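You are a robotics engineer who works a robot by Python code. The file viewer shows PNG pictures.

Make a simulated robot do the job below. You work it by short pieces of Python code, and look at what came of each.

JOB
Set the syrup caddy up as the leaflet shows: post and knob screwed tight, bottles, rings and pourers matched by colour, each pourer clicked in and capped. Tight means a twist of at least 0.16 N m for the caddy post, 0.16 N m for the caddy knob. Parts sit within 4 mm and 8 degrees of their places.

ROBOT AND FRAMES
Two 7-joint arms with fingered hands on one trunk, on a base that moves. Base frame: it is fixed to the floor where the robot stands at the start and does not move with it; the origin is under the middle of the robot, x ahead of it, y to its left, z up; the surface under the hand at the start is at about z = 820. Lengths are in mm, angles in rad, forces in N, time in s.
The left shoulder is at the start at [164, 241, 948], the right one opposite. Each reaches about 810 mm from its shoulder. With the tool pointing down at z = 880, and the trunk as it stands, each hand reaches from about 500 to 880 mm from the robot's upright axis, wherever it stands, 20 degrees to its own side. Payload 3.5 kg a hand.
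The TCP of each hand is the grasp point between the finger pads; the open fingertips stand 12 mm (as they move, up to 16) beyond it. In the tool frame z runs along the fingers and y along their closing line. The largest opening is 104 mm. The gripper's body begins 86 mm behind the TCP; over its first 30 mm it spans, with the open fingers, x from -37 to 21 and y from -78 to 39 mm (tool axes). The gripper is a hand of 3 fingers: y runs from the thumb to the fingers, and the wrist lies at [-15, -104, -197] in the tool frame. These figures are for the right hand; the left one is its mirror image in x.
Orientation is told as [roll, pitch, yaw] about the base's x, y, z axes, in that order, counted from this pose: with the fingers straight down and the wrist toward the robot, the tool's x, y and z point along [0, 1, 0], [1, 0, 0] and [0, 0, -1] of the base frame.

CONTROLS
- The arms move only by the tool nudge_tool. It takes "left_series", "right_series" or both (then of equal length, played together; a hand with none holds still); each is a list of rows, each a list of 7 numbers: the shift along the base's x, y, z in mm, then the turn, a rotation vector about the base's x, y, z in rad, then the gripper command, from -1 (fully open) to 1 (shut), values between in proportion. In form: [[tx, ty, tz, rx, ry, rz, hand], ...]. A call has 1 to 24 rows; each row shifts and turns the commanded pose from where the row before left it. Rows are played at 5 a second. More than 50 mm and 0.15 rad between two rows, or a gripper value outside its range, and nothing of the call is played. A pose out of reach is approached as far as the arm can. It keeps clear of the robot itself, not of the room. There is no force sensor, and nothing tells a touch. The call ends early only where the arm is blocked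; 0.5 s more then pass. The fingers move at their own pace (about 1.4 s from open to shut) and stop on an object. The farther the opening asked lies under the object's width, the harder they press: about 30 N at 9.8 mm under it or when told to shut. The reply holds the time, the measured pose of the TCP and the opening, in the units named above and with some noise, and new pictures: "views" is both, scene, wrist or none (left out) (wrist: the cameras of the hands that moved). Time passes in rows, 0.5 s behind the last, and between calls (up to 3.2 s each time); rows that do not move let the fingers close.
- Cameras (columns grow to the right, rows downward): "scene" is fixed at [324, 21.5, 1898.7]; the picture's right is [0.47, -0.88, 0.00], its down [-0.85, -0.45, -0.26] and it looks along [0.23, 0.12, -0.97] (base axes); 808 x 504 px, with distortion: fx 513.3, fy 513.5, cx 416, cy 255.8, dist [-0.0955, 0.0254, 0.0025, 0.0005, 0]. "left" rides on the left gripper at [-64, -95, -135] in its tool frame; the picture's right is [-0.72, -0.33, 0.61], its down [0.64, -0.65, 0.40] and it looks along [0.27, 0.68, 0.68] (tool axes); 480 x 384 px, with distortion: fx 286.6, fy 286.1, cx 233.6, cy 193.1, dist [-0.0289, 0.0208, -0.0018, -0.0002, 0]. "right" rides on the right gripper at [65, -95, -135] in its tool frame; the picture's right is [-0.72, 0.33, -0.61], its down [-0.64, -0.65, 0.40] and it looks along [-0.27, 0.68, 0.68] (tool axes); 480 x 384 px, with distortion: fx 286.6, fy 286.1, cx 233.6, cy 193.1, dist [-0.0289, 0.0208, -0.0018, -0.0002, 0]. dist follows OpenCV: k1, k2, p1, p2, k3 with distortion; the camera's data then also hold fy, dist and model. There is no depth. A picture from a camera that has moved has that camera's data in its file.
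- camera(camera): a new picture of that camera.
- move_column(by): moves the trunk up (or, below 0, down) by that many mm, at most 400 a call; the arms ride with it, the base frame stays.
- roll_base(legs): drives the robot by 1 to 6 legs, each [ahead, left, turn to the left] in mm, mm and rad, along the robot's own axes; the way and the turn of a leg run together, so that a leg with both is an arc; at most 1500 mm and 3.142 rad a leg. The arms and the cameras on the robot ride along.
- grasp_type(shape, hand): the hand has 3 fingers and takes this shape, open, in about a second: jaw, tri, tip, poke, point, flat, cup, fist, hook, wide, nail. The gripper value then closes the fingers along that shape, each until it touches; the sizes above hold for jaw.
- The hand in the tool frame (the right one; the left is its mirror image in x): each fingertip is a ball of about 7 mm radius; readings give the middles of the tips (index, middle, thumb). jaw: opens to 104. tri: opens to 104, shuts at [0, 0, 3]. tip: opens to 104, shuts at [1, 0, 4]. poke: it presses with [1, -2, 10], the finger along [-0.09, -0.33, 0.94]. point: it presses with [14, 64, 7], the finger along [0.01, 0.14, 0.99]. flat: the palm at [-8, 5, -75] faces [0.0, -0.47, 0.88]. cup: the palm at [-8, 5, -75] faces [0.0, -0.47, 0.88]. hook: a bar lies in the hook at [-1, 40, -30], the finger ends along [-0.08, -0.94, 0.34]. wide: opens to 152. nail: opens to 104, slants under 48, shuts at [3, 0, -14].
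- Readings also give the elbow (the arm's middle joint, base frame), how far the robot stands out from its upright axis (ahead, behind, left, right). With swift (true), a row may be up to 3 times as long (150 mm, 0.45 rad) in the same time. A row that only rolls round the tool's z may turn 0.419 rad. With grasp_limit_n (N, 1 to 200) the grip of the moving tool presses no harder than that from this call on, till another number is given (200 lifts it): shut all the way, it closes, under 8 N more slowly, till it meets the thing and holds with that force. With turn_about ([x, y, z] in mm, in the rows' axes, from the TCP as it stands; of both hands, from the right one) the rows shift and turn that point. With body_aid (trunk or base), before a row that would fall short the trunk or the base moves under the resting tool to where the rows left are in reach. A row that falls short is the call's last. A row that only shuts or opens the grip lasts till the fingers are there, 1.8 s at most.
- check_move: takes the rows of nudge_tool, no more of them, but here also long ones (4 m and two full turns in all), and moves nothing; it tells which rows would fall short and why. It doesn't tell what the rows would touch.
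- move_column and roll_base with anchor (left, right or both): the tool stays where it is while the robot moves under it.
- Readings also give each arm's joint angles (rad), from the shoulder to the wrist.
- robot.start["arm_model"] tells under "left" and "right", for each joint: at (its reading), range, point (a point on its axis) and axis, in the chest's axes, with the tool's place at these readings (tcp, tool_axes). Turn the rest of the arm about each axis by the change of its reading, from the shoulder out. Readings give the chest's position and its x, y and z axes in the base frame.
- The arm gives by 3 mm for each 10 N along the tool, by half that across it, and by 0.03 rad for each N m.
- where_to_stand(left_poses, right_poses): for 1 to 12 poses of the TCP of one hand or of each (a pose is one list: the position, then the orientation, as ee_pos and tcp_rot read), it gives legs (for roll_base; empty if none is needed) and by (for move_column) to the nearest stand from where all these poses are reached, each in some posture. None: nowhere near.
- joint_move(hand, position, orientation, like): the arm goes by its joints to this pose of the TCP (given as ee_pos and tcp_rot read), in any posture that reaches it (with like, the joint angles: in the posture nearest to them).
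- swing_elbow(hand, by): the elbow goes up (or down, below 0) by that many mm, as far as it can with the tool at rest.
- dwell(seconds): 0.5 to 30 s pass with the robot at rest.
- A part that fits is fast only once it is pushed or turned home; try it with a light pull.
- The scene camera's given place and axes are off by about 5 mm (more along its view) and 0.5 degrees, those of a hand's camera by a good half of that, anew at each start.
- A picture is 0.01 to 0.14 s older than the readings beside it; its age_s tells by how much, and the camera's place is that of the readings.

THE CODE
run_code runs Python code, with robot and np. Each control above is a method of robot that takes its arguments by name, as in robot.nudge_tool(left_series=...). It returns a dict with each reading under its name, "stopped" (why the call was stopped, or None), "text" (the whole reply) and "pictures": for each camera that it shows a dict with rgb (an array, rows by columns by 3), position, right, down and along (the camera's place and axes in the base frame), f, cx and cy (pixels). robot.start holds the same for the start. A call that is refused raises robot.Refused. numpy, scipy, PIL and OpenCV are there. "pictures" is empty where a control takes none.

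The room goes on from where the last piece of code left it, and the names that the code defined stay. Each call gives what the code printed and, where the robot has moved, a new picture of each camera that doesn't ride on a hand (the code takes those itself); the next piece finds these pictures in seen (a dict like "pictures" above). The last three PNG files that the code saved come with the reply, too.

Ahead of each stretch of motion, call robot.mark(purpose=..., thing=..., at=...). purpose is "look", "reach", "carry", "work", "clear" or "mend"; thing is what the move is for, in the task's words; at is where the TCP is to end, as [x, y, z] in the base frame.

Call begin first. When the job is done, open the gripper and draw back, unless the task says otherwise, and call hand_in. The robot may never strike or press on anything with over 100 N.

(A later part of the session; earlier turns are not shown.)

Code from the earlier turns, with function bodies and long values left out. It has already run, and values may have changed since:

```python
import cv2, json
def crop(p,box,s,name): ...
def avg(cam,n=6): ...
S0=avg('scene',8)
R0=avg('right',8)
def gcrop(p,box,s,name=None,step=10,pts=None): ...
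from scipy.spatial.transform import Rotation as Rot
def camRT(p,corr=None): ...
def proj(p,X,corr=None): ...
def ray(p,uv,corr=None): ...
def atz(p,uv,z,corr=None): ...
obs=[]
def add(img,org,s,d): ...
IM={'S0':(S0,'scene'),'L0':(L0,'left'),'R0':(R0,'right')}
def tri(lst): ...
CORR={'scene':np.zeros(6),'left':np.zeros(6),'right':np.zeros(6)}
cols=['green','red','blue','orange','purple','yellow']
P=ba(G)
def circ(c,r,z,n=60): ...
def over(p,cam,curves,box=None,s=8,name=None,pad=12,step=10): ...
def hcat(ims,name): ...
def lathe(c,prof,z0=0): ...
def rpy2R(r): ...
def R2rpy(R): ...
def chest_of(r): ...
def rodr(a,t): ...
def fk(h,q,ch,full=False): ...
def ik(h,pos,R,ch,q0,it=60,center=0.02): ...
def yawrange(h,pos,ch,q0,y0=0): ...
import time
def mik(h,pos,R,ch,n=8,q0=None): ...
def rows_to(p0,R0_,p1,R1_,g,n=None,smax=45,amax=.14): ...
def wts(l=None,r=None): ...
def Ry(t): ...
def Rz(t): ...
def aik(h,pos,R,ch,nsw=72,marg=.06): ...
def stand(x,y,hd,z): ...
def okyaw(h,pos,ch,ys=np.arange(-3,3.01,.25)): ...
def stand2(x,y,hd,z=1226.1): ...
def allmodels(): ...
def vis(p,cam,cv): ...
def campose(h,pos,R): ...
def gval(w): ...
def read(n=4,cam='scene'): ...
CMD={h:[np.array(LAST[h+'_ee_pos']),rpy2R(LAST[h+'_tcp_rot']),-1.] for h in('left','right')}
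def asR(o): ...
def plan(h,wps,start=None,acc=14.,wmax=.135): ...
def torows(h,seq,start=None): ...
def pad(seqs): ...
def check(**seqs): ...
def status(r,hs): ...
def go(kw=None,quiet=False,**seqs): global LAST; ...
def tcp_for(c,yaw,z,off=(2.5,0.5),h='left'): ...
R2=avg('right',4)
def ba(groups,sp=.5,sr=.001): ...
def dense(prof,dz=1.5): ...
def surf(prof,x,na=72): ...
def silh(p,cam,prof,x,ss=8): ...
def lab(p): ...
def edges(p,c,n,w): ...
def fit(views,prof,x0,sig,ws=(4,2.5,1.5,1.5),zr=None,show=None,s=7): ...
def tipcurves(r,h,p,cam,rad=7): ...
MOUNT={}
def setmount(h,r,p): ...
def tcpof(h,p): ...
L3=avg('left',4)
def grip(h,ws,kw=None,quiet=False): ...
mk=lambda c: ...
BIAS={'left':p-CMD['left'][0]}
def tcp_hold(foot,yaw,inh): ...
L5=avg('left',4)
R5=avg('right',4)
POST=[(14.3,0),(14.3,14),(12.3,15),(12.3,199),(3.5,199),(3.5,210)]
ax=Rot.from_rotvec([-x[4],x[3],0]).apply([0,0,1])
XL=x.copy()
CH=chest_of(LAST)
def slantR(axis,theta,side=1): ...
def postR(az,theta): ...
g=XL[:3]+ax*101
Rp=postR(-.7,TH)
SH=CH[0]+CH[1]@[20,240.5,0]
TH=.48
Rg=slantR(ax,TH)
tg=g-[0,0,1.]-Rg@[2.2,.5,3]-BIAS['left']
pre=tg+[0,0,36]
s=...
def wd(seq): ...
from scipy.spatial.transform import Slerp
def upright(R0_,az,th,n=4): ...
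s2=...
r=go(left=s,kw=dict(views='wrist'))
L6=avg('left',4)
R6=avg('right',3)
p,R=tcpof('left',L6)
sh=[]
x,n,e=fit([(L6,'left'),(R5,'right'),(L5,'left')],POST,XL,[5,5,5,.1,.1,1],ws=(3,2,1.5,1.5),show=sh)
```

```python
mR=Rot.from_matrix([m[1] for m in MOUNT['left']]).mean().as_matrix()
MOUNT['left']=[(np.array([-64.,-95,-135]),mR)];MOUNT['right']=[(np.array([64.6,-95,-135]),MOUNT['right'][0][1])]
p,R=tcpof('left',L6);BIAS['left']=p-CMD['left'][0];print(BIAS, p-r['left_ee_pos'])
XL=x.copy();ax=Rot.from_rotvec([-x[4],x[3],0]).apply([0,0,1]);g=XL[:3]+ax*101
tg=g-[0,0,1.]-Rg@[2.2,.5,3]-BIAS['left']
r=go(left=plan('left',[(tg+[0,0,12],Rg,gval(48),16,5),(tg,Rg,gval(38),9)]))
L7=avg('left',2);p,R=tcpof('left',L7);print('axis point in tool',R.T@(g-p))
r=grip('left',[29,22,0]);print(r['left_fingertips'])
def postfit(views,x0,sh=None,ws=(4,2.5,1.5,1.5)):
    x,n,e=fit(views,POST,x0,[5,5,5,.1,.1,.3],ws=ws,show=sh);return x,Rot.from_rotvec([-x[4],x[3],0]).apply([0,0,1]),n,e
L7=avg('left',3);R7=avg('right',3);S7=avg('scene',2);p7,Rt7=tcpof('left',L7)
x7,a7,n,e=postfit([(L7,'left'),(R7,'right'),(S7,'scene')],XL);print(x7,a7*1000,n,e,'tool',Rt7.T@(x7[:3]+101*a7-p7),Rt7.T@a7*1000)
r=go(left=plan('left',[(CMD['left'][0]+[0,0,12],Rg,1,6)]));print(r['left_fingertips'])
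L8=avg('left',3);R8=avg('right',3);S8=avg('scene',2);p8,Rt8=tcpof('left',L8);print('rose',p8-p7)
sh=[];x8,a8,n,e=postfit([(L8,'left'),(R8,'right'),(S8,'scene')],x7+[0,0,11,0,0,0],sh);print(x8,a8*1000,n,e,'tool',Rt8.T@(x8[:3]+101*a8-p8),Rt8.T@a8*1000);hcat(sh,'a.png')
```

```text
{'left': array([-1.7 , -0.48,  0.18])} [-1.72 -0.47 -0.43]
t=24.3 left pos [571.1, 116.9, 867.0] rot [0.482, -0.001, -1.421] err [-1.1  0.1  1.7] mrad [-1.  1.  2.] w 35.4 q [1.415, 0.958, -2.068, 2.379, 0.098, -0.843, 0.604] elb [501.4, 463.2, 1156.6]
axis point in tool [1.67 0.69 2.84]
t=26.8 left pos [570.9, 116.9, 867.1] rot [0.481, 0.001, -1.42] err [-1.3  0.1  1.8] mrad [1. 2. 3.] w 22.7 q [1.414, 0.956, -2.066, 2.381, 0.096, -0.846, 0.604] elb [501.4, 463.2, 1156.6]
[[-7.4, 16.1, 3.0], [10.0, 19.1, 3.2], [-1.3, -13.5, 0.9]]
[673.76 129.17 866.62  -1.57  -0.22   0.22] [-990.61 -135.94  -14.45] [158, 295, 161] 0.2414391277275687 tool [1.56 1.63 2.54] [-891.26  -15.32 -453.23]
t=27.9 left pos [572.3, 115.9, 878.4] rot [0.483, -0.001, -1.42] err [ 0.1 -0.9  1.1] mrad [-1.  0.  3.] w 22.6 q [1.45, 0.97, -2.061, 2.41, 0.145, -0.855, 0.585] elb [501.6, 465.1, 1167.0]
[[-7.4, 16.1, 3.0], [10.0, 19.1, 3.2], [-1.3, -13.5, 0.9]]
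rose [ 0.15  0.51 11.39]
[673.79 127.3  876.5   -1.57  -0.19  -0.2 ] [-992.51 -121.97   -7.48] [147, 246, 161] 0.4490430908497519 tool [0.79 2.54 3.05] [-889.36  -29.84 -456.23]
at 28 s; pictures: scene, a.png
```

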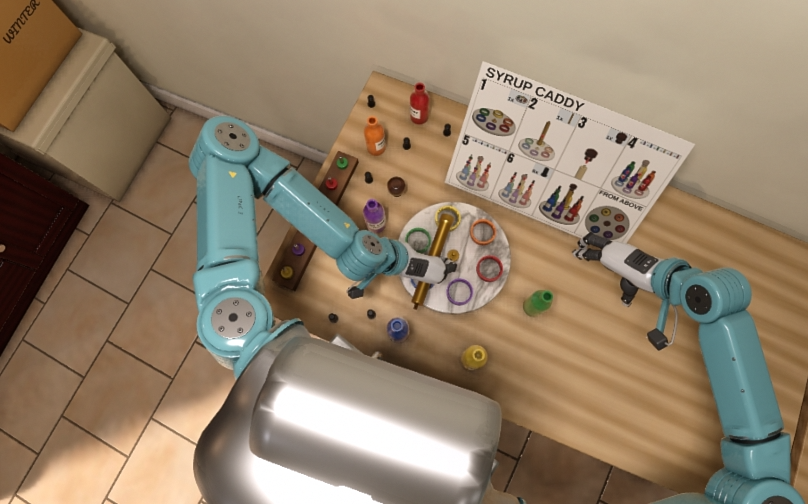

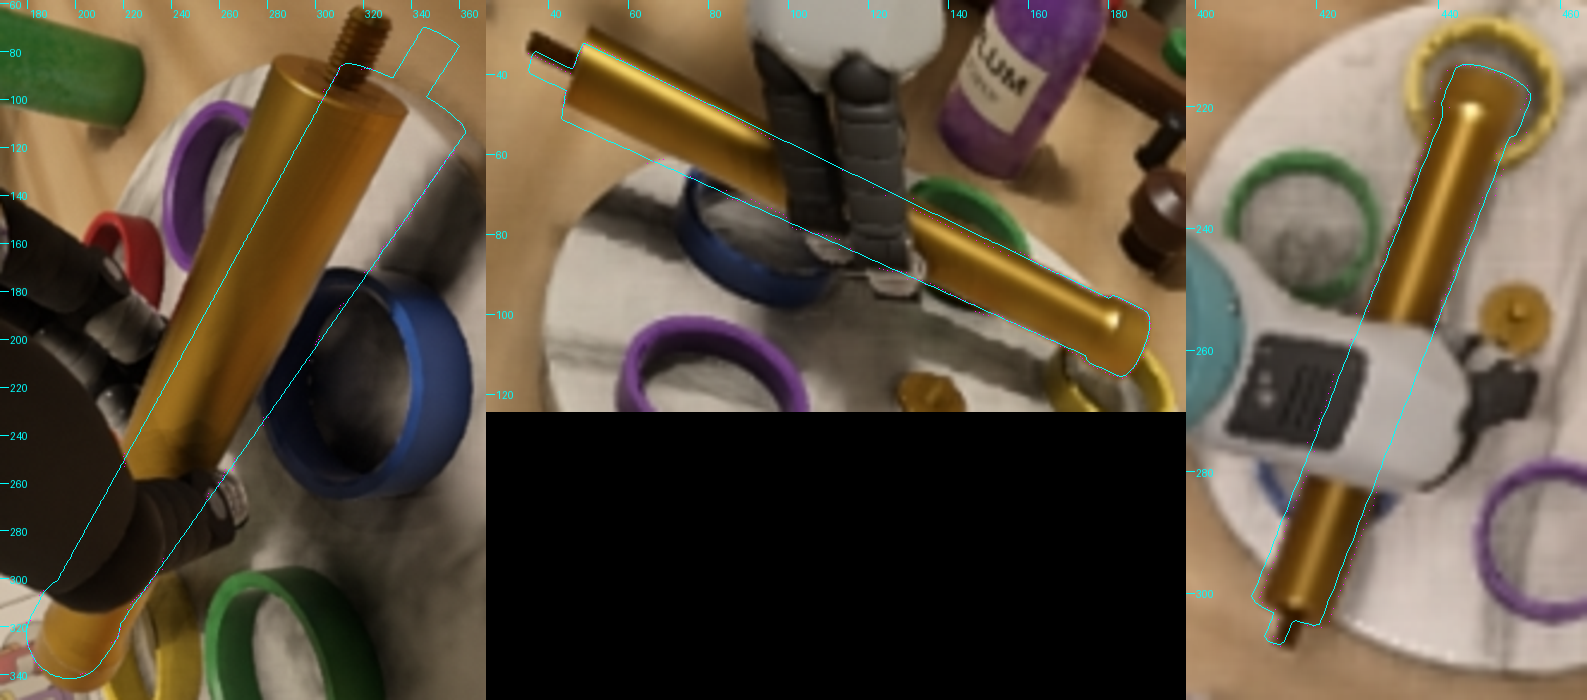

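```python
def bestfit(views,prof,x0,sig,starts,sh=None,ws=(6,4,2.5,1.5,1.5),**k):
    rs=[fit(views,prof,np.array(x0)+d,sig,ws=ws,**k) for d in starts]
    b=max(rs,key=lambda r:sum(r[1])/(r[2]+.15))
    return fit(views,prof,b[0],sig,ws=(1.5,1.5),show=sh,**k)
axof=lambda x:Rot.from_rotvec([-x[4],x[3],0]).apply([0,0,1])
st=[np.array([0,dy,-dz,dz/100,dy/65,0]) for dy in(-3,0,3) for dz in(0,4,8)]
sh=[]
for nm,V,x0,pp,RR in(('before',[(L7,'left'),(R7,'right'),(S7,'scene')],x7,p7,Rt7),('after',[(L8,'left'),(R8,'right'),(S8,'scene')],x8,p8,Rt8)):
    x,n,e=bestfit(V,POST,x0,[5,5,5,.1,.1,.3],st,sh);a=axof(x);print(nm,x,a*1000,n,e,'tool',RR.T@(x[:3]+101*a-pp),RR.T@a*1000)
hcat(sh[:3],'a.png');hcat(sh[3:],'b.png')
```

```text
before [674.69 129.96 866.4   -1.54  -0.25   0.29] [-987.15 -159.71    6.14] [481, 282, 171] 0.2879730765646672 tool [3.33 3.42 1.37] [-881.81    8.7  -471.52]
after [674.73 130.98 872.37  -1.49  -0.24   0.12] [-984.96 -159.99   65.26] [515, 279, 170] 0.24037446109781513 tool [3.74 2.96 0.97] [-854.22    9.03 -519.84]
at 28 s; pictures: a.png, b.png
```

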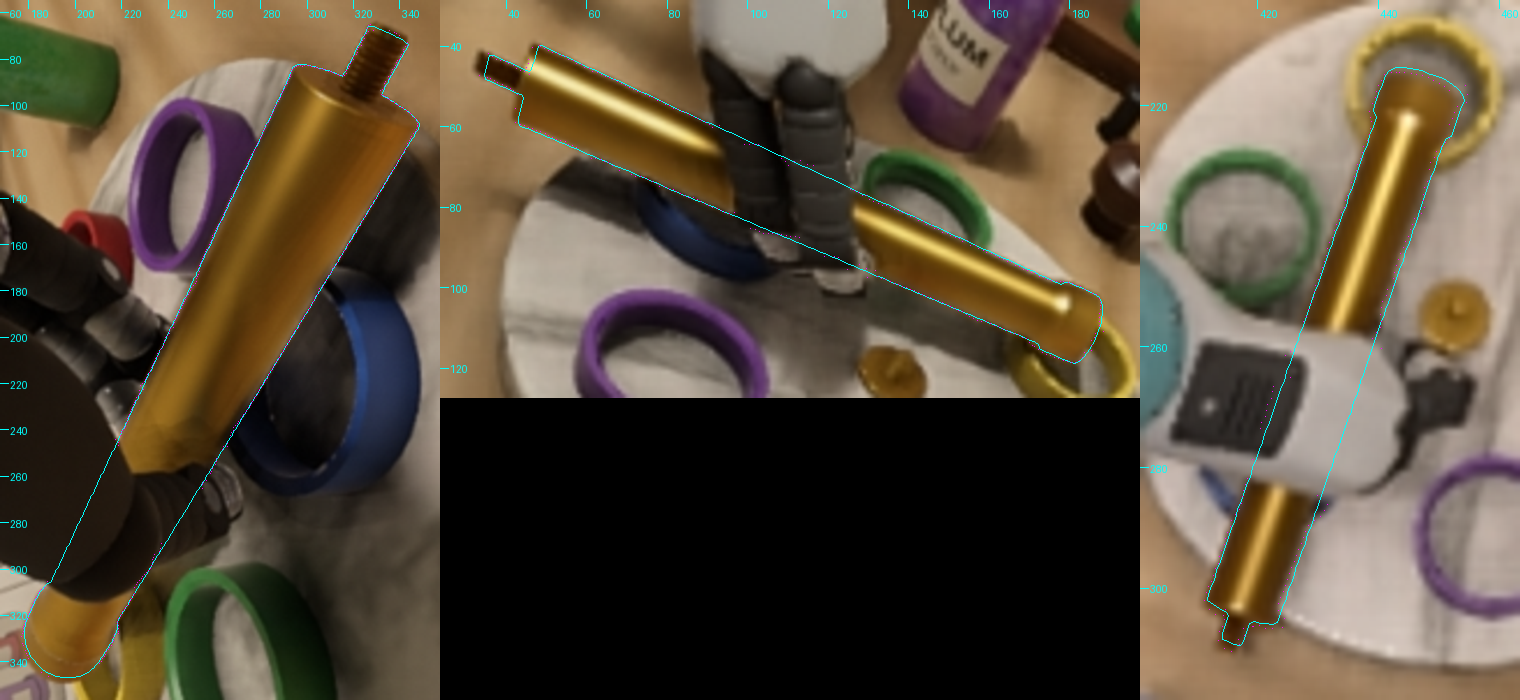

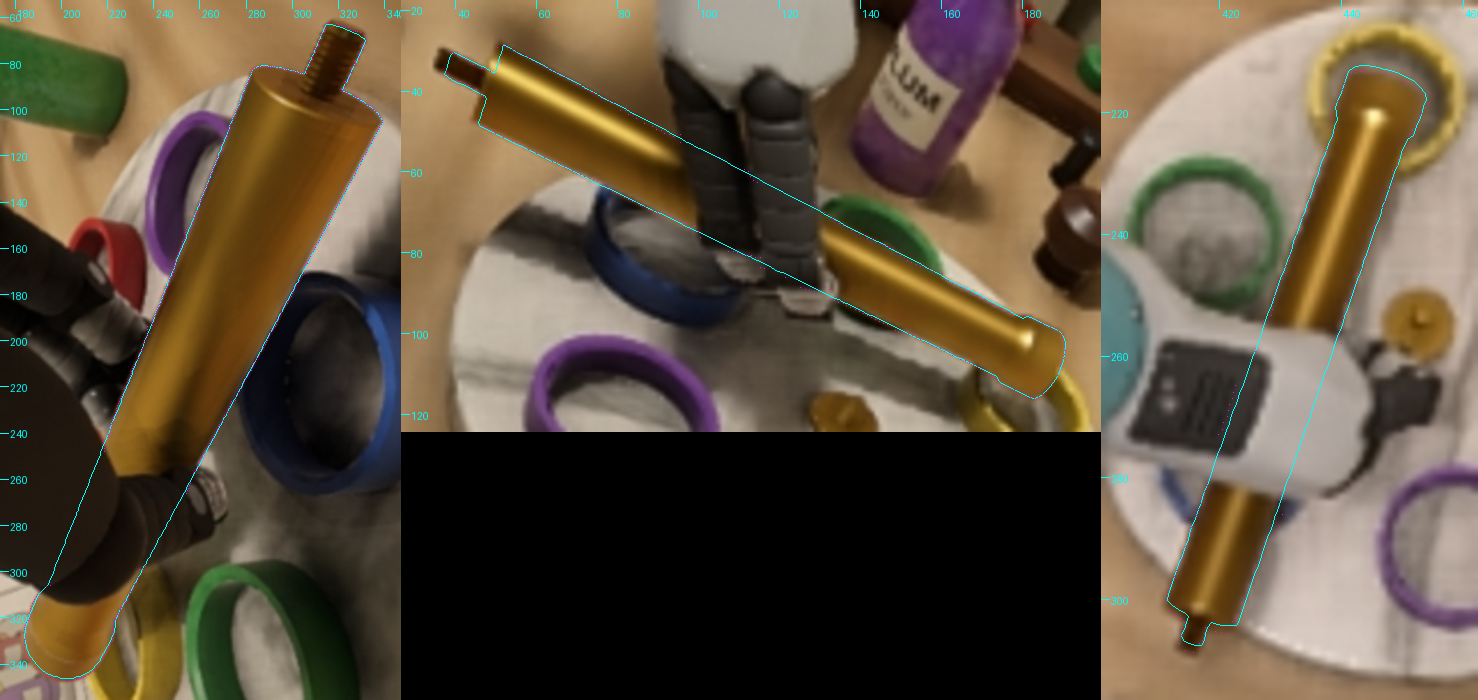

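```python
X8=x.copy()
r=robot.dwell(seconds=1.0);print(r['time'],r['left_grip_width'],r['left_fingertips'],r['left_ee_pos'])
L9=avg('left',3);R9=avg('right',3);S9=avg('scene',2);p9,Rt9=tcpof('left',L9)
sh=[];x,n,e=bestfit([(L9,'left'),(R9,'right'),(S9,'scene')],POST,X8,[5,5,5,.1,.1,.3],[np.array([0,0,-dz,dz/100,0,0]) for dz in(0,3,6)],sh);a=axof(x);print(x,a*1000,n,e,'tool',Rt9.T@(x[:3]+101*a-p9),Rt9.T@a*1000)
hcat(sh,'a.png')
```

```text
28.9 22.6 [[-7.4, 16.1, 3.0], [10.0, 19.1, 3.2], [-1.3, -13.5, 0.9]] [572.3, 115.8, 878.1]
[674.76 130.85 872.11  -1.49  -0.24   0.13] [-984.99 -159.86   65.06] [520, 283, 169] 0.24228977558802478 tool [3.72 3.06 1.05] [-854.25    9.09 -519.78]
at 29 s; pictures: scene, a.png
```

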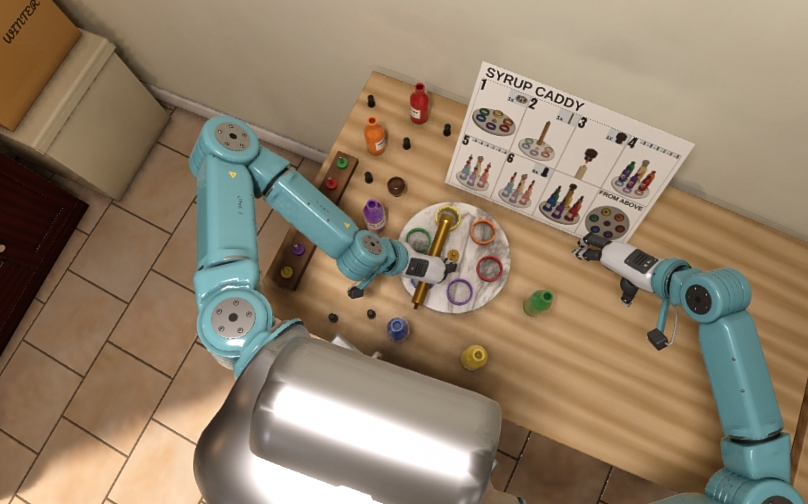

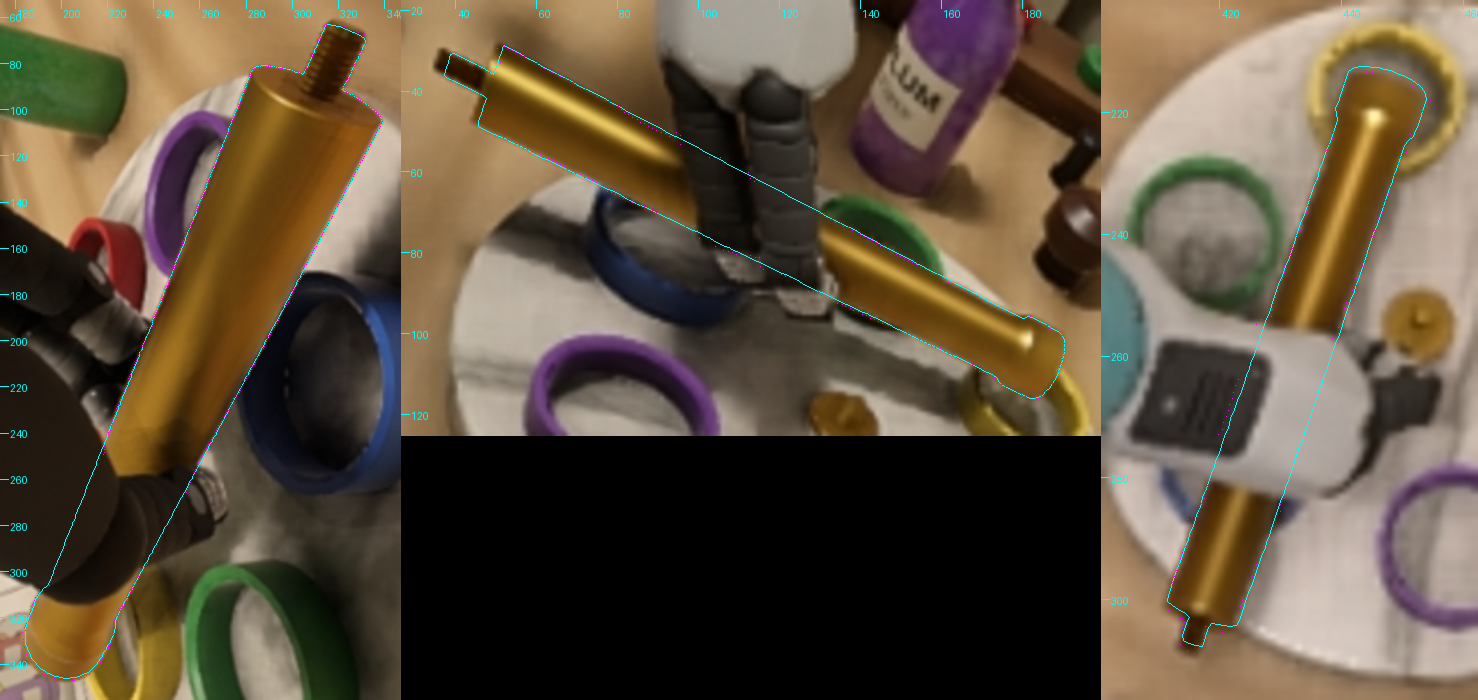

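```python
AT=Rt9.T@a;FT=Rt9.T@(x[:3]-p9);print(AT,FT)
HUB=[(13,0),(13,2),(3.5,2),(3.5,13)]
sh=[];print('hub',fit([(L5,'left'),(R2,'right'),(R0,'right'),(S0,'scene')],HUB,[612.7,83.2,837.5],[2,2,2,1e-4,1e-4,1],ws=(2,1.5,1.5),show=sh,s=12))
RING=[(27.5,0),(27.5,15)]
for c in cols:
    V=[(R2,'right'),(S0,'scene'),(R0,'right')]+([(L6,'left')] if c in('purple','green') else [])+([(L5,'left')] if c in('green','orange','purple') else [])
    x_,n,e=fit(V,RING,[*P['r_'+c][:2],837.5],[2,2,2,1e-4,1e-4,1],ws=(2,1.5,1.5),show=sh if c=='purple' else None);print(c,x_,n,round(e,2),x_[:2]-P['r_'+c][:2]);P['R_'+c]=x_[:3]
print(np.mean([P['R_'+c] for c in cols],0))
hcat(sh[:4],'a.png');hcat(sh[4:],'b.png')
hcat([over(L6,'left',lathe(P['hub'],[(13,837.5),(13,839.5),(3.5,839.5),(3.5,850.5)]),s=16,pad=8),gcrop(L6,(130,55,255,125),8)],'c.png')
```

```text
[-0.85  0.01 -0.52] [90.    2.14 53.55]
hub (array([612.92,  83.84, 837.63,  -0.  ,  -0.  ,  -0.46]), [71, 45, 54, 34], np.float64(0.2911913488156079))
green [604.51 164.81 837.55  -0.     0.    -0.05] [90, 75, 83, 166, 121] 0.23 [2.26 0.15]
red [622.7    1.46 836.58  -0.    -0.     0.07] [116, 76, 111] 0.15 [ 2.68 -0.4 ]
blue [538.42 116.51 836.64   0.    -0.     0.09] [113, 76, 69] 0.15 [2.55 0.65]
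orange [688.64  50.42 836.88  -0.    -0.    -0.06] [95, 73, 102, 178] 0.21 [2.34 0.18]
purple [547.68  34.74 836.67  -0.    -0.     0.09] [125, 77, 136, 191, 80] 0.24 [ 2.78 -0.33]
yellow [678.21 131.28 834.99  -0.    -0.    -2.73] [75, 67, 104] 0.37 [ 0.71 -0.32]
[613.36  83.2  836.55]
at 29 s; pictures: a.png, c.png
```

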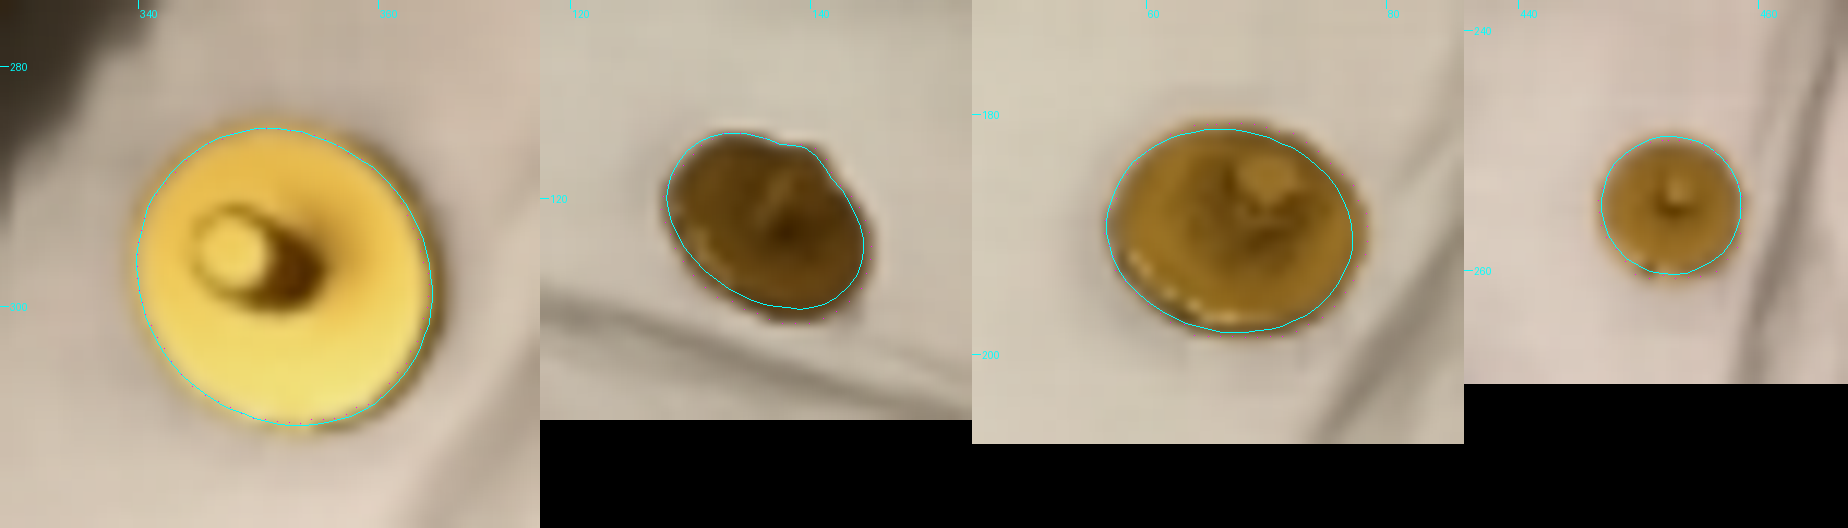

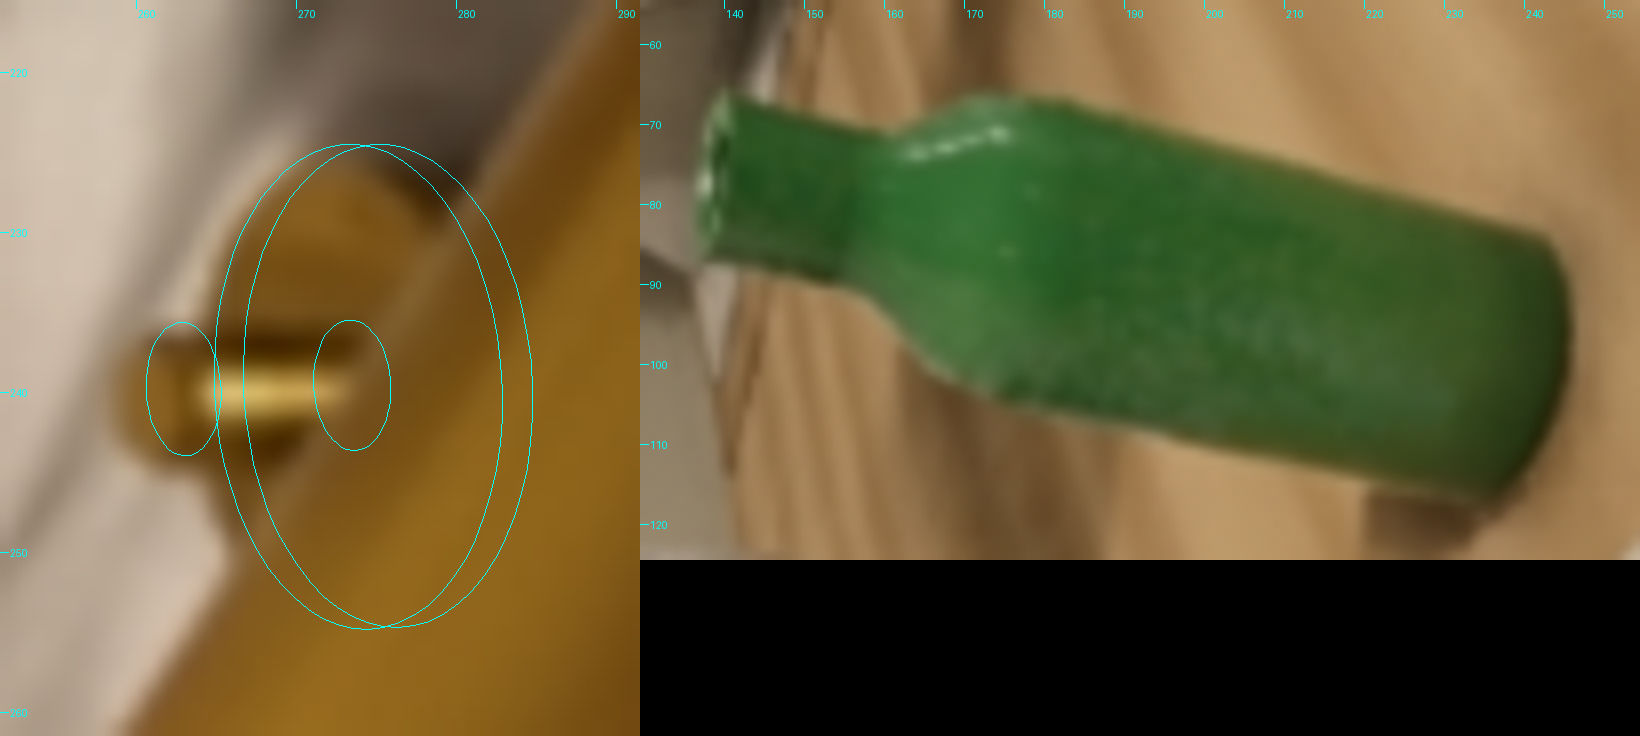

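```python
from matplotlib.path import Path as MPath
```

```text
Traceback (most recent call last):
  File "code33", line 2, in <module>
    from matplotlib.path import Path as MPath
ModuleNotFoundError: No module named 'matplotlib'
at 29 s; pictures: none, as the robot has not moved
```

```python
HM=np.zeros((384,480),np.uint8)
cv2.fillPoly(HM,[np.array([(0,150),(70,135),(130,117),(168,126),(220,148),(243,178),(256,205),(240,235),(236,268),(285,280),(300,310),(318,350),(305,376),(245,364),(118,278),(104,335),(64,384),(0,384)])],1)
def handfree(cam,c):
    if cam=='scene':return np.ones(len(c),bool)
    u=c[:,0] if cam=='left' else 467.2-c[:,0]
    return HM[np.clip(c[:,1].astype(int),0,383),np.clip(u.astype(int),0,479)]==0
SHAPE={'ring':[(27.5,0),(27.5,15)],'bottle':[(20,0),(21,3),(21,80),(19,91),(11.5,102),(11.3,122)],'post':[(14.3,0),(14.3,14),(12.5,15),(12.5,200),(3.5,200),(3.5,211)],
 'cap':[(8.5,0),(8.5,4),(6.5,5),(6,28)],'plate':[(125,0),(125,16)],'pourer':[(12.5,0),(12.5,8),(3,8),(3,34)],'knob':[(11,0),(11,10),(19,22),(20,29),(16,34),(5,37)],'hub':[(12.5,0),(12.5,2),(3.5,2),(3.5,13)]}
SHAPE={k:np.array(v,float) for k,v in SHAPE.items()}
LEV={'table':820.5,'plate':837.,'pourer':846.}
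OBJ={}
for c in cols:
    OBJ['R_'+c]=['ring','plate',P['R_'+c][:2].copy()];OBJ['B_'+c]=['bottle','table',P['m_'+c][:2].copy()];OBJ['P_'+c]=['pourer','pourer',P['p_'+c][:2].copy()]
OBJ['R_yellow'][2]=P['r_yellow'][:2]+[2.5,0]
for c in '123456':OBJ['c'+c]=['cap','table',P['c'+c][:2].copy()]
OBJ['post0']=['post','table',np.array([791,234.8])];OBJ['knob']=['knob','table',P['knob'][:2].copy()];OBJ['hub']=['hub','plate',np.array([613.2,83.4])];OBJ['plate']=['plate','table',np.array([613.5,83.3])]
IM.update(L5=(L5,'left'),L6=(L6,'left'),S9=(S9,'scene'),L3=(L3,'left'))
A=lambda pre:[pre+c for c in cols];caps=['c'+c for c in '123456']
USE={'S0':A('R_')+A('P_')+['B_red','B_orange','B_purple','B_blue','post0','knob','hub']+caps,'S9':['B_green','B_yellow'],
 'L0':['R_green','R_yellow','R_orange','B_red','B_orange','B_purple','post0','knob','c1','c2','c4','plate']+A('P_'),
 'L1':['B_red','B_orange','post0','knob','c1','c2','c3','c4','P_green','P_red','P_blue'],
 'L2':['B_red','post0','c3'],
 'L5':['R_green','R_orange','R_purple','R_red','hub','plate'],
 'L6':['R_green','R_purple','B_green','plate','R_blue'],
 'R0':A('R_')+['B_green','B_yellow','post0','c2','c3','hub','plate'],
 'R1':['R_orange','R_red','plate'],
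 'R2':A('R_')+['B_green','B_purple','B_orange','B_red','post0','knob','hub','plate','c1','c2','P_green']}
def dmat(prof,dz):
    rows=[];n=len(prof)
    for i in range(n-1):
        m=max(1,int(np.linalg.norm(prof[i+1]-prof[i])/dz))
        for t in np.arange(m)/m:w=np.zeros(n);w[i]=1-t;w[i+1]=t;rows.append(w)
    w=np.zeros(n);w[-1]=1;return np.array(rows+[w])
ECOR={i:np.zeros(6) for i in IM}
corners=['tfl','tnl','lbl','lbr','g1','g2','g3','k1','k2','k3','k4']
SH0={k:v.copy() for k,v in SHAPE.items()}
def gba(w,iters=2):
    B=[]
    for i,ol in USE.items():
        p,cam=IM[i];keep=CORR[cam].copy();CORR[cam]=keep+ECOR[i]
        for o in ol:
            ty,lv,xy=OBJ[o];Dm=dmat(SHAPE[ty],1.5);pr=Dm@SHAPE[ty];x=np.r_[xy,LEV[lv],0,0,0]
            M,t=camRT(p);S=surf(pr,x).reshape(-1,3)
            if (((S-t)@M)[:,2]/np.linalg.norm(S-t,axis=1)).min()<.35:continue
            c,n,idx,u0=silh(p,cam,pr,x,ss=4 if ty=='plate' else 8);e,ok,gm=edges(p,c,n,w);ok&=handfree(cam,c)
            if ok.sum()<5:continue
            k=np.where(ok)[0];k=k[::max(1,len(k)//70)];a=idx[k]%72*2*np.pi/72
            B.append(dict(i=i,o=o,D=Dm[idx[k]//72],cs=np.c_[np.cos(a),np.sin(a)],n=n[k],t=(c+n*e[:,None]-(c-u0))[k],w=np.sqrt(np.clip(gm[k]/25,0,1))*min(1,np.sqrt(25/len(k)))))
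        CORR[cam]=keep
    V={};S_={};V0={}
    for c in CORR:V['C'+c]=CORR[c];V0['C'+c]=np.zeros(6);S_['C'+c]=np.array([4,4,7,.006,.006,.006] if c=='scene' else [2.5,2.5,3,.004,.004,.004])
    for i in USE:V['E'+i]=ECOR[i];V0['E'+i]=np.zeros(6);S_['E'+i]=np.array([.3]*3+[.0007]*3)*(1e-3 if IM[i][1]=='scene' else 1)
    for o in OBJ:V['O'+o]=OBJ[o][2];V0['O'+o]=OBJ[o][2].copy();S_['O'+o]=np.array([5.,5])
    for l in LEV:V['L'+l]=np.array([LEV[l]]);V0['L'+l]=np.array([LEV[l]]);S_['L'+l]=np.array([3.])
    for t in SHAPE:V['T'+t]=SHAPE[t].ravel();V0['T'+t]=SH0[t].ravel();s_=np.tile([1.,1.5],len(SHAPE[t]));s_[1]=1e-3;S_['T'+t]=s_
    for k in corners:V['K'+k]=P[k].copy();V0['K'+k]=P[k].copy();S_['K'+k]=np.array([30.]*3)
    off={};N=0
    for k in V:off[k]=N;N+=len(V[k]);V[k]=V[k].astype(float).copy()
    blocks=[]
    for b in B:
        ty,lv,_=OBJ[b['o']];p,cam=IM[b['i']]
        def f(C,E,O,L,T,b=b,p=p):
            rz=b['D']@T.reshape(-1,2);X=np.c_[O+rz[:,:1]*b['cs'],rz[:,1]+L];return ((proj(p,X,C+E)-b['t'])*b['n']).sum(1)
        blocks.append((f,['C'+cam,'E'+b['i'],'O'+b['o'],'L'+lv,'T'+ty],b['w']))
    for i,k,uv in obs:
        if k in corners and i in USE:
            blocks.append((lambda C,E,K,p=IM[i][0],uv=uv:proj(p,K,C+E)[0]-uv,['C'+IM[i][1],'E'+i,'K'+k],np.ones(2)))
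    for it in range(iters):
        H=np.zeros((N,N));gv=np.zeros(N);st={}
        for k in V:sl=slice(off[k],off[k]+len(V[k]));H[sl,sl]+=np.diag(1/S_[k]**2);gv[sl]+=(V[k]-V0[k])/S_[k]**2
        for f,ks,w_ in blocks:
            a=[V[k] for k in ks];r0=f(*a);J=[];ix=[]
            for j,k in enumerate(ks):
                if k[0]=='E':J+=J[:6];ix+=list(range(off[k],off[k]+6));continue
                for m in range(len(V[k])):
                    a2=list(a);a2[j]=a[j].copy();a2[j][m]+=1e-5;J.append((f(*a2)-r0)/1e-5);ix.append(off[k]+m)
            J=np.array(J).T;W=w_**2/.35**2/(1+(r0/.45)**2);H[np.ix_(ix,ix)]+=J.T@(J*W[:,None]);gv[ix]+=J.T@(W*r0);st.setdefault(ks[1],[]).append(r0)
        d=-np.linalg.solve(H,gv)
        for k in V:V[k]+=d[off[k]:off[k]+len(V[k])]
    for c in CORR:CORR[c]=V['C'+c]
    for i in USE:ECOR[i]=V['E'+i]
    for o in OBJ:OBJ[o][2]=V['O'+o]
    for l in LEV:LEV[l]=V['L'+l][0]
    for t in SHAPE:SHAPE[t]=V['T'+t].reshape(-1,2)
    for k in corners:P[k]=V['K'+k]
    return {k:round(float(np.median(np.abs(np.concatenate(v)))),2) for k,v in st.items()}
t0=time.time()
for w in(3,2.5,2,1.5,1.5):print(gba(w),round(time.time()-t0))
for c in CORR:print(c,CORR[c][:3],np.degrees(CORR[c][3:]))
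for i in USE:print(i,ECOR[i][:3],ECOR[i][3:]*1000)
print(LEV);print({k:v.round(1).tolist() for k,v in SHAPE.items()});print({k:v[2].round(1).tolist() for k,v in OBJ.items()});print({k:P[k].round(1).tolist() for k in corners})
print(np.mean([OBJ['R_'+c][2] for c in cols],0))
```

```text
{'ES0': 0.27, 'ES9': 0.33, 'EL0': 0.28, 'EL1': 0.31, 'EL2': 0.33, 'EL5': 0.33, 'EL6': 0.24, 'ER0': 0.17, 'ER1': 1.01, 'ER2': 0.24} 2
{'ES0': 0.19, 'ES9': 0.3, 'EL0': 0.21, 'EL1': 0.18, 'EL2': 0.23, 'EL5': 0.28, 'EL6': 0.16, 'ER0': 0.15, 'ER1': 0.85, 'ER2': 0.17} 4
{'ES0': 0.17, 'ES9': 0.28, 'EL0': 0.18, 'EL1': 0.16, 'EL2': 0.21, 'EL5': 0.25, 'EL6': 0.15, 'ER0': 0.14, 'ER1': 0.73, 'ER2': 0.17} 6
{'ES0': 0.15, 'ES9': 0.26, 'EL0': 0.15, 'EL1': 0.14, 'EL2': 0.21, 'EL5': 0.22, 'EL6': 0.15, 'ER0': 0.14, 'ER1': 0.53, 'ER2': 0.16} 8
{'ES0': 0.16, 'ES9': 0.26, 'EL0': 0.15, 'EL1': 0.14, 'EL2': 0.19, 'EL5': 0.2, 'EL6': 0.17, 'ER0': 0.14, 'ER1': 0.16, 'ER2': 0.16} 10
scene [ 0.89 -2.39 -9.11] [-0.27  0.08 -0.53]
left [-2.85 -0.12  2.18] [-0.21  0.04 -0.09]
right [-0.87 -0.89 -1.14] [ 0.13 -0.06  0.01]
S0 [ 0.  0. -0.] [-0.  0.  0.]
S9 [-0. -0.  0.] [ 0. -0. -0.]
L0 [ 0.21 -0.15  0.  ] [0.59 0.53 0.41]
L1 [-0.29  0.24  0.4 ] [-0.62 -0.58  0.11]
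L2 [ 0.15 -0.   -0.03] [-0.04  0.05 -0.19]
L5 [0.23 0.06 0.1 ] [-0.27  0.32 -0.15]
L6 [-0.34 -0.14 -0.44] [ 0.23 -0.3  -0.22]
R0 [ 0.14  0.47 -0.21] [-0.05 -0.78 -0.81]
R1 [-0.03 -0.35  0.14] [0.75 0.3  0.33]
R2 [-0.12 -0.13  0.06] [-0.63  0.44  0.49]
{'table': np.float64(819.8625112679525), 'plate': np.float64(838.8680901612414), 'pourer': np.float64(851.3747800723555)}
{'ring': [[27.2, -0.0], [27.3, 15.7]], 'bottle': [[21.3, 0.0], [21.5, 1.2], [21.2, 79.4], [18.9, 89.1], [10.3, 102.1], [10.9, 123.2]], 'post': [[15.0, -0.0], [14.7, 14.0], [12.2, 15.0], [12.3, 199.3], [3.5, 200.0], [3.2, 211.0]], 'cap': [[9.1, -0.0], [9.0, 3.6], [6.6, 5.8], [6.7, 30.0]], 'plate': [[124.5, -0.0], [124.3, 17.8]], 'pourer': [[10.9, 0.0], [12.3, 3.4], [4.4, 7.8], [2.2, 29.2]], 'knob': [[13.5, -0.0], [11.3, 9.7], [17.9, 22.0], [20.0, 35.9], [18.2, 38.3], [5.0, 37.0]], 'hub': [[12.7, -0.0], [12.6, 4.2], [3.5, 2.0], [4.0, 14.1]]}
{'R_green': [604.5, 164.4], 'B_green': [600.0, -118.4], 'P_green': [682.5, 400.9], 'R_red': [622.4, 1.6], 'B_red': [885.0, 313.3], 'P_red': [627.9, 395.8], 'R_blue': [538.6, 115.9], 'B_blue': [413.8, 107.5], 'P_blue': [573.3, 390.6], 'R_orange': [688.6, 50.4], 'B_orange': [764.8, 362.3], 'P_orange': [518.6, 385.4], 'R_purple': [547.7, 34.5], 'B_purple': [601.7, 269.2], 'P_purple': [464.0, 380.2], 'R_yellow': [679.6, 131.7], 'B_yellow': [439.5, -52.7], 'P_yellow': [409.2, 375.0], 'c1': [860.1, 430.3], 'c2': [802.3, 301.7], 'c3': [878.3, 235.6], 'c4': [686.2, 336.6], 'c5': [374.5, 243.5], 'c6': [420.2, 177.3], 'post0': [791.0, 235.6], 'knob': [691.6, 266.7], 'hub': [613.4, 83.1], 'plate': [613.5, 83.1]}
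{'tfl': [943.1, 473.9, 822.4], 'tnl': [310.9, 417.4, 818.4], 'lbl': [760.7, 180.6, 825.1], 'lbr': [799.1, -237.5, 823.0], 'g1': [839.6, 78.6, 943.6], 'g2': [849.1, -23.1, 942.5], 'g3': [773.6, 72.5, 832.2], 'k1': [706.6, 426.7, 844.7], 'k2': [712.7, 379.2, 841.3], 'k3': [380.5, 397.6, 841.0], 'k4': [387.0, 347.8, 834.5]}
[613.59  83.09]
at 29 s; pictures: none, as the robot has not moved
```

```python
ZT=819.9;ZP=838.2;HUBC=np.array([613.5,83.1])
POST=[(14.8,0),(14.8,14),(12.3,15),(12.3,200),(3.4,200),(3.4,211)]
sh=[];x,n,e=fit([(L9,'left'),(R9,'right'),(S9,'scene')],POST,x,[5,5,5,.1,.1,.3],show=sh);a=axof(x);print(x,a*1000,n,e,'tool',Rt9.T@(x[:3]+101*a-p9),Rt9.T@a*1000)
AT=Rt9.T@a;FT=Rt9.T@(x[:3]-p9);BIAS['left']=p9-CMD['left'][0];print(BIAS,Rot.from_matrix(Rt9@CMD['left'][1].T).as_rotvec()*1000)
def holdR(at,az):
    R=postR(az,np.arcsin(-at[2]));v=R@at
    return Rot.align_vectors([[0,0,1]],[v])[0].as_matrix()@R
AZ=-.85
Rf=holdR(AT,AZ);Rc=CMD['left'][1];sl=Slerp([0,1],Rot.from_matrix([Rc,Rf]))
hov=np.r_[HUBC,866]-Rf@FT-BIAS['left']
s=plan('left',[(CMD['left'][0]+[8,0,28],Rc,1,14,14),((612,108,950),sl(.25).as_matrix(),1,45,60),((628,98,982),sl(.55).as_matrix(),1,45,60),(hov+[8,0,22],Rf,1,45,20),(hov,Rf,1,10)],wmax=.095,acc=10)
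print(check(left=s),wd(s))
for q,Q,_ in s[::2]:print(q,'foot',q+Q@FT,'top',q+Q@(FT+210*AT),'cam',q+Q@[-64,-95,-135])
```

```text
[675.55 131.06 873.93  -1.48  -0.25   0.13] [-984.31 -163.07   67.31] [526, 292, 170] 0.22317668448926567 tool [ 5.4   3.32 -0.38] [-853.05   12.38 -521.69]
{'left': array([-1.17,  0.31,  0.55])} [-2.26  1.43  4.06]
(32, 'left hand would fall short: row 10, 11, 12, 13, 14 (row 10: joint 4 at its end (1 is at the shoulder); short by 3.0 mm and 0.087 rad; another posture of the arm reaches the last pose; with body_aid the robot looks for a place from which the rows are in reach)') [263, 258, 254, 254, 254, 254, 254, 254, 254, 253, 251, 250, 248, 246, 244, 242, 240, 239, 237, 235, 234, 234, 233, 233, 234, 234, 235, 237, 238, 242, 246, 248]
[573.59 116.85 882.03] foot [678.12 130.33 878.26] top [471.25  96.89 892.02] cam [441.49 193.22 971.83]
[582.01 116.36 907.82] foot [686.17 132.13 902.84] top [480.24  94.31 919.13] cam [448.91 191.76 996.96]
[589.83 114.18 918.82] foot [691.59 139.63 907.93] top [491.29  83.41 936.53] cam [ 452.53  184.82 1005.44]
[599.68 111.43 932.67] foot [696.77 147.7  913.18] top [506.74  71.23 959.44] cam [ 457.71  175.19 1017.09]
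[609.15 108.7  946.16] foot [699.88 153.89 917.03] top [523.33  61.11 982.76] cam [ 463.37  164.82 1029.5 ]
[615.1  106.06 956.21] foot [697.99 157.98 916.75] top [ 537.66   53.38 1003.09] cam [ 466.5   154.05 1039.64]
[619.24 103.47 964.48] foot [693.1  159.67 914.38] top [ 551.16   48.18 1021.73] cam [ 468.91  143.13 1049.18]
[623.38 100.89 972.76] foot [687.33 158.77 912.07] top [ 565.31   45.55 1040.1 ] cam [ 472.47  132.3  1059.85]
[626.92  98.21 980.29] foot [680.44 155.13 909.45] top [ 579.15   45.4  1057.1 ] cam [ 476.61  121.76 1070.83]
[627.12  94.99 983.65] foot [670.03 148.33 903.42] top [ 589.58   47.19 1068.95] cam [ 478.55  111.33 1078.54]
[626.12  91.57 985.51] foot [658.65 138.84 897.02] top [ 598.39   51.09 1078.04] cam [ 480.38  101.61 1085.54]
[625.12  88.16 987.38] foot [647.84 127.08 892.02] top [ 606.43   57.05 1085.62] cam [ 483.2    93.03 1093.12]
[624.12  84.75 989.24] foot [637.95 113.33 888.67] top [ 613.37   64.72 1091.48] cam [ 486.88   85.75 1101.09]
[623.13  81.35 991.1 ] foot [629.32  98.01 887.15] top [ 618.94   73.7  1095.47] cam [ 491.24   79.94 1109.2 ]
[622.38  78.86 992.39] foot [623.91  86.02 887.18] top [ 621.99   80.85 1097.11] cam [ 494.73   76.66 1115.06]
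[615.88  78.21 975.4 ] foot [616.34  82.79 870.04] top [ 616.34   82.79 1080.04] cam [ 489.38   75.93 1099.25]
at 29 s; pictures: scene
```

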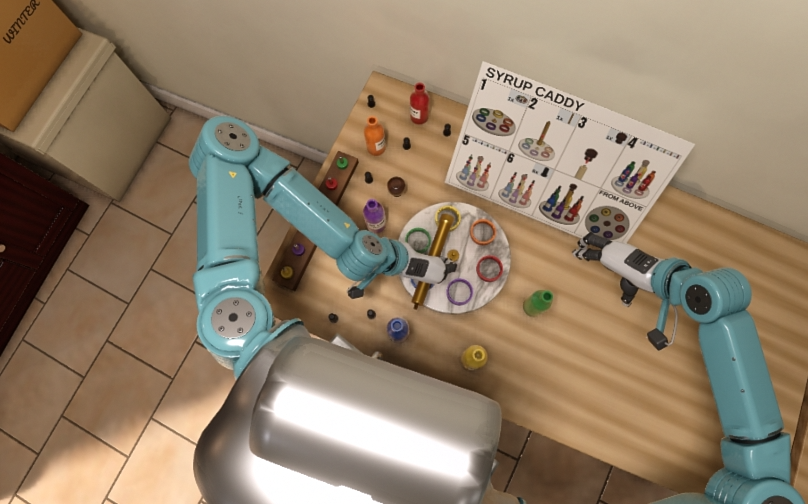

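```python
AZ=-1.15
Rf=holdR(AT,AZ);sl=Slerp([0,1],Rot.from_matrix([Rc,Rf]))
hov=np.r_[HUBC,864]-Rf@FT-BIAS['left']
s=plan('left',[(CMD['left'][0]+[8,0,28],Rc,1,14,14),((616,106,946),sl(.25).as_matrix(),1,45,60),((634,94,976),sl(.55).as_matrix(),1,45,60),(hov+[10,0,20],Rf,1,45,20),(hov,Rf,1,8)],wmax=.095,acc=10)
ck=check(left=s);print(ck,min(wd(s)),min((q+Q@FT)[2] for q,Q,_ in s[3:-4]))
assert 'every row' in ck[1]
robot.mark(purpose='mend',thing='caddy post',at=[float(v) for v in hov])
r=go(left=s);print(r['left_fingertips'])
def look(hs=('left','right','scene'),n=3):
    return {h:avg(h,n) for h in hs}
K=look();p,R=tcpof('left',K['left'])
def xof(foot,a):
    rv=np.cross([0,0,1],a);rv=rv/(np.linalg.norm(rv)+1e-12)*np.arccos(np.clip(a[2],-1,1));return np.r_[foot,rv[1],-rv[0],0]
sh=[];x,n,e=fit([(K[h],h) for h in K],POST,xof(p+R@FT,R@AT),[5,5,5,.1,.1,.3],ws=(6,4,2.5,1.5,1.5),show=sh);a=axof(x);print(x,a*1000,n,e,'tool',R.T@(x[:3]+101*a-p),R.T@a*1000);hcat(sh,'a.png')
hcat([gcrop(K['left'],(0,0,480,384),2,step=40),gcrop(K['right'],(0,0,480,384),2,step=40)],'b.png')
```

```text
(30, 'every row is in reach') 238 882.7439160183411
t=35.5 left pos [611.7, 77.6, 970.7] rot [-1.019, -0.016, 0.417] err [-1.2 -0.9  1.9] mrad [ 4. -2. -4.] w 22.3 q [0.77, 0.976, -1.41, 2.494, -0.33, -1.25, 2.597] elb [443.0, 475.4, 1073.9]
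[[-6.9, 15.5, 2.8], [10.0, 19.1, 3.2], [-1.5, -13.0, 0.6]]
[612.95  77.13 865.13  -0.03   0.05  -0.23] [-27.82  49.2  998.4 ] [265, 239, 79] 0.3016166750104827 tool [ 5.46  1.39 -0.16] [-819.75    9.21 -572.64]
at 36 s; pictures: scene, a.png, b.png
```

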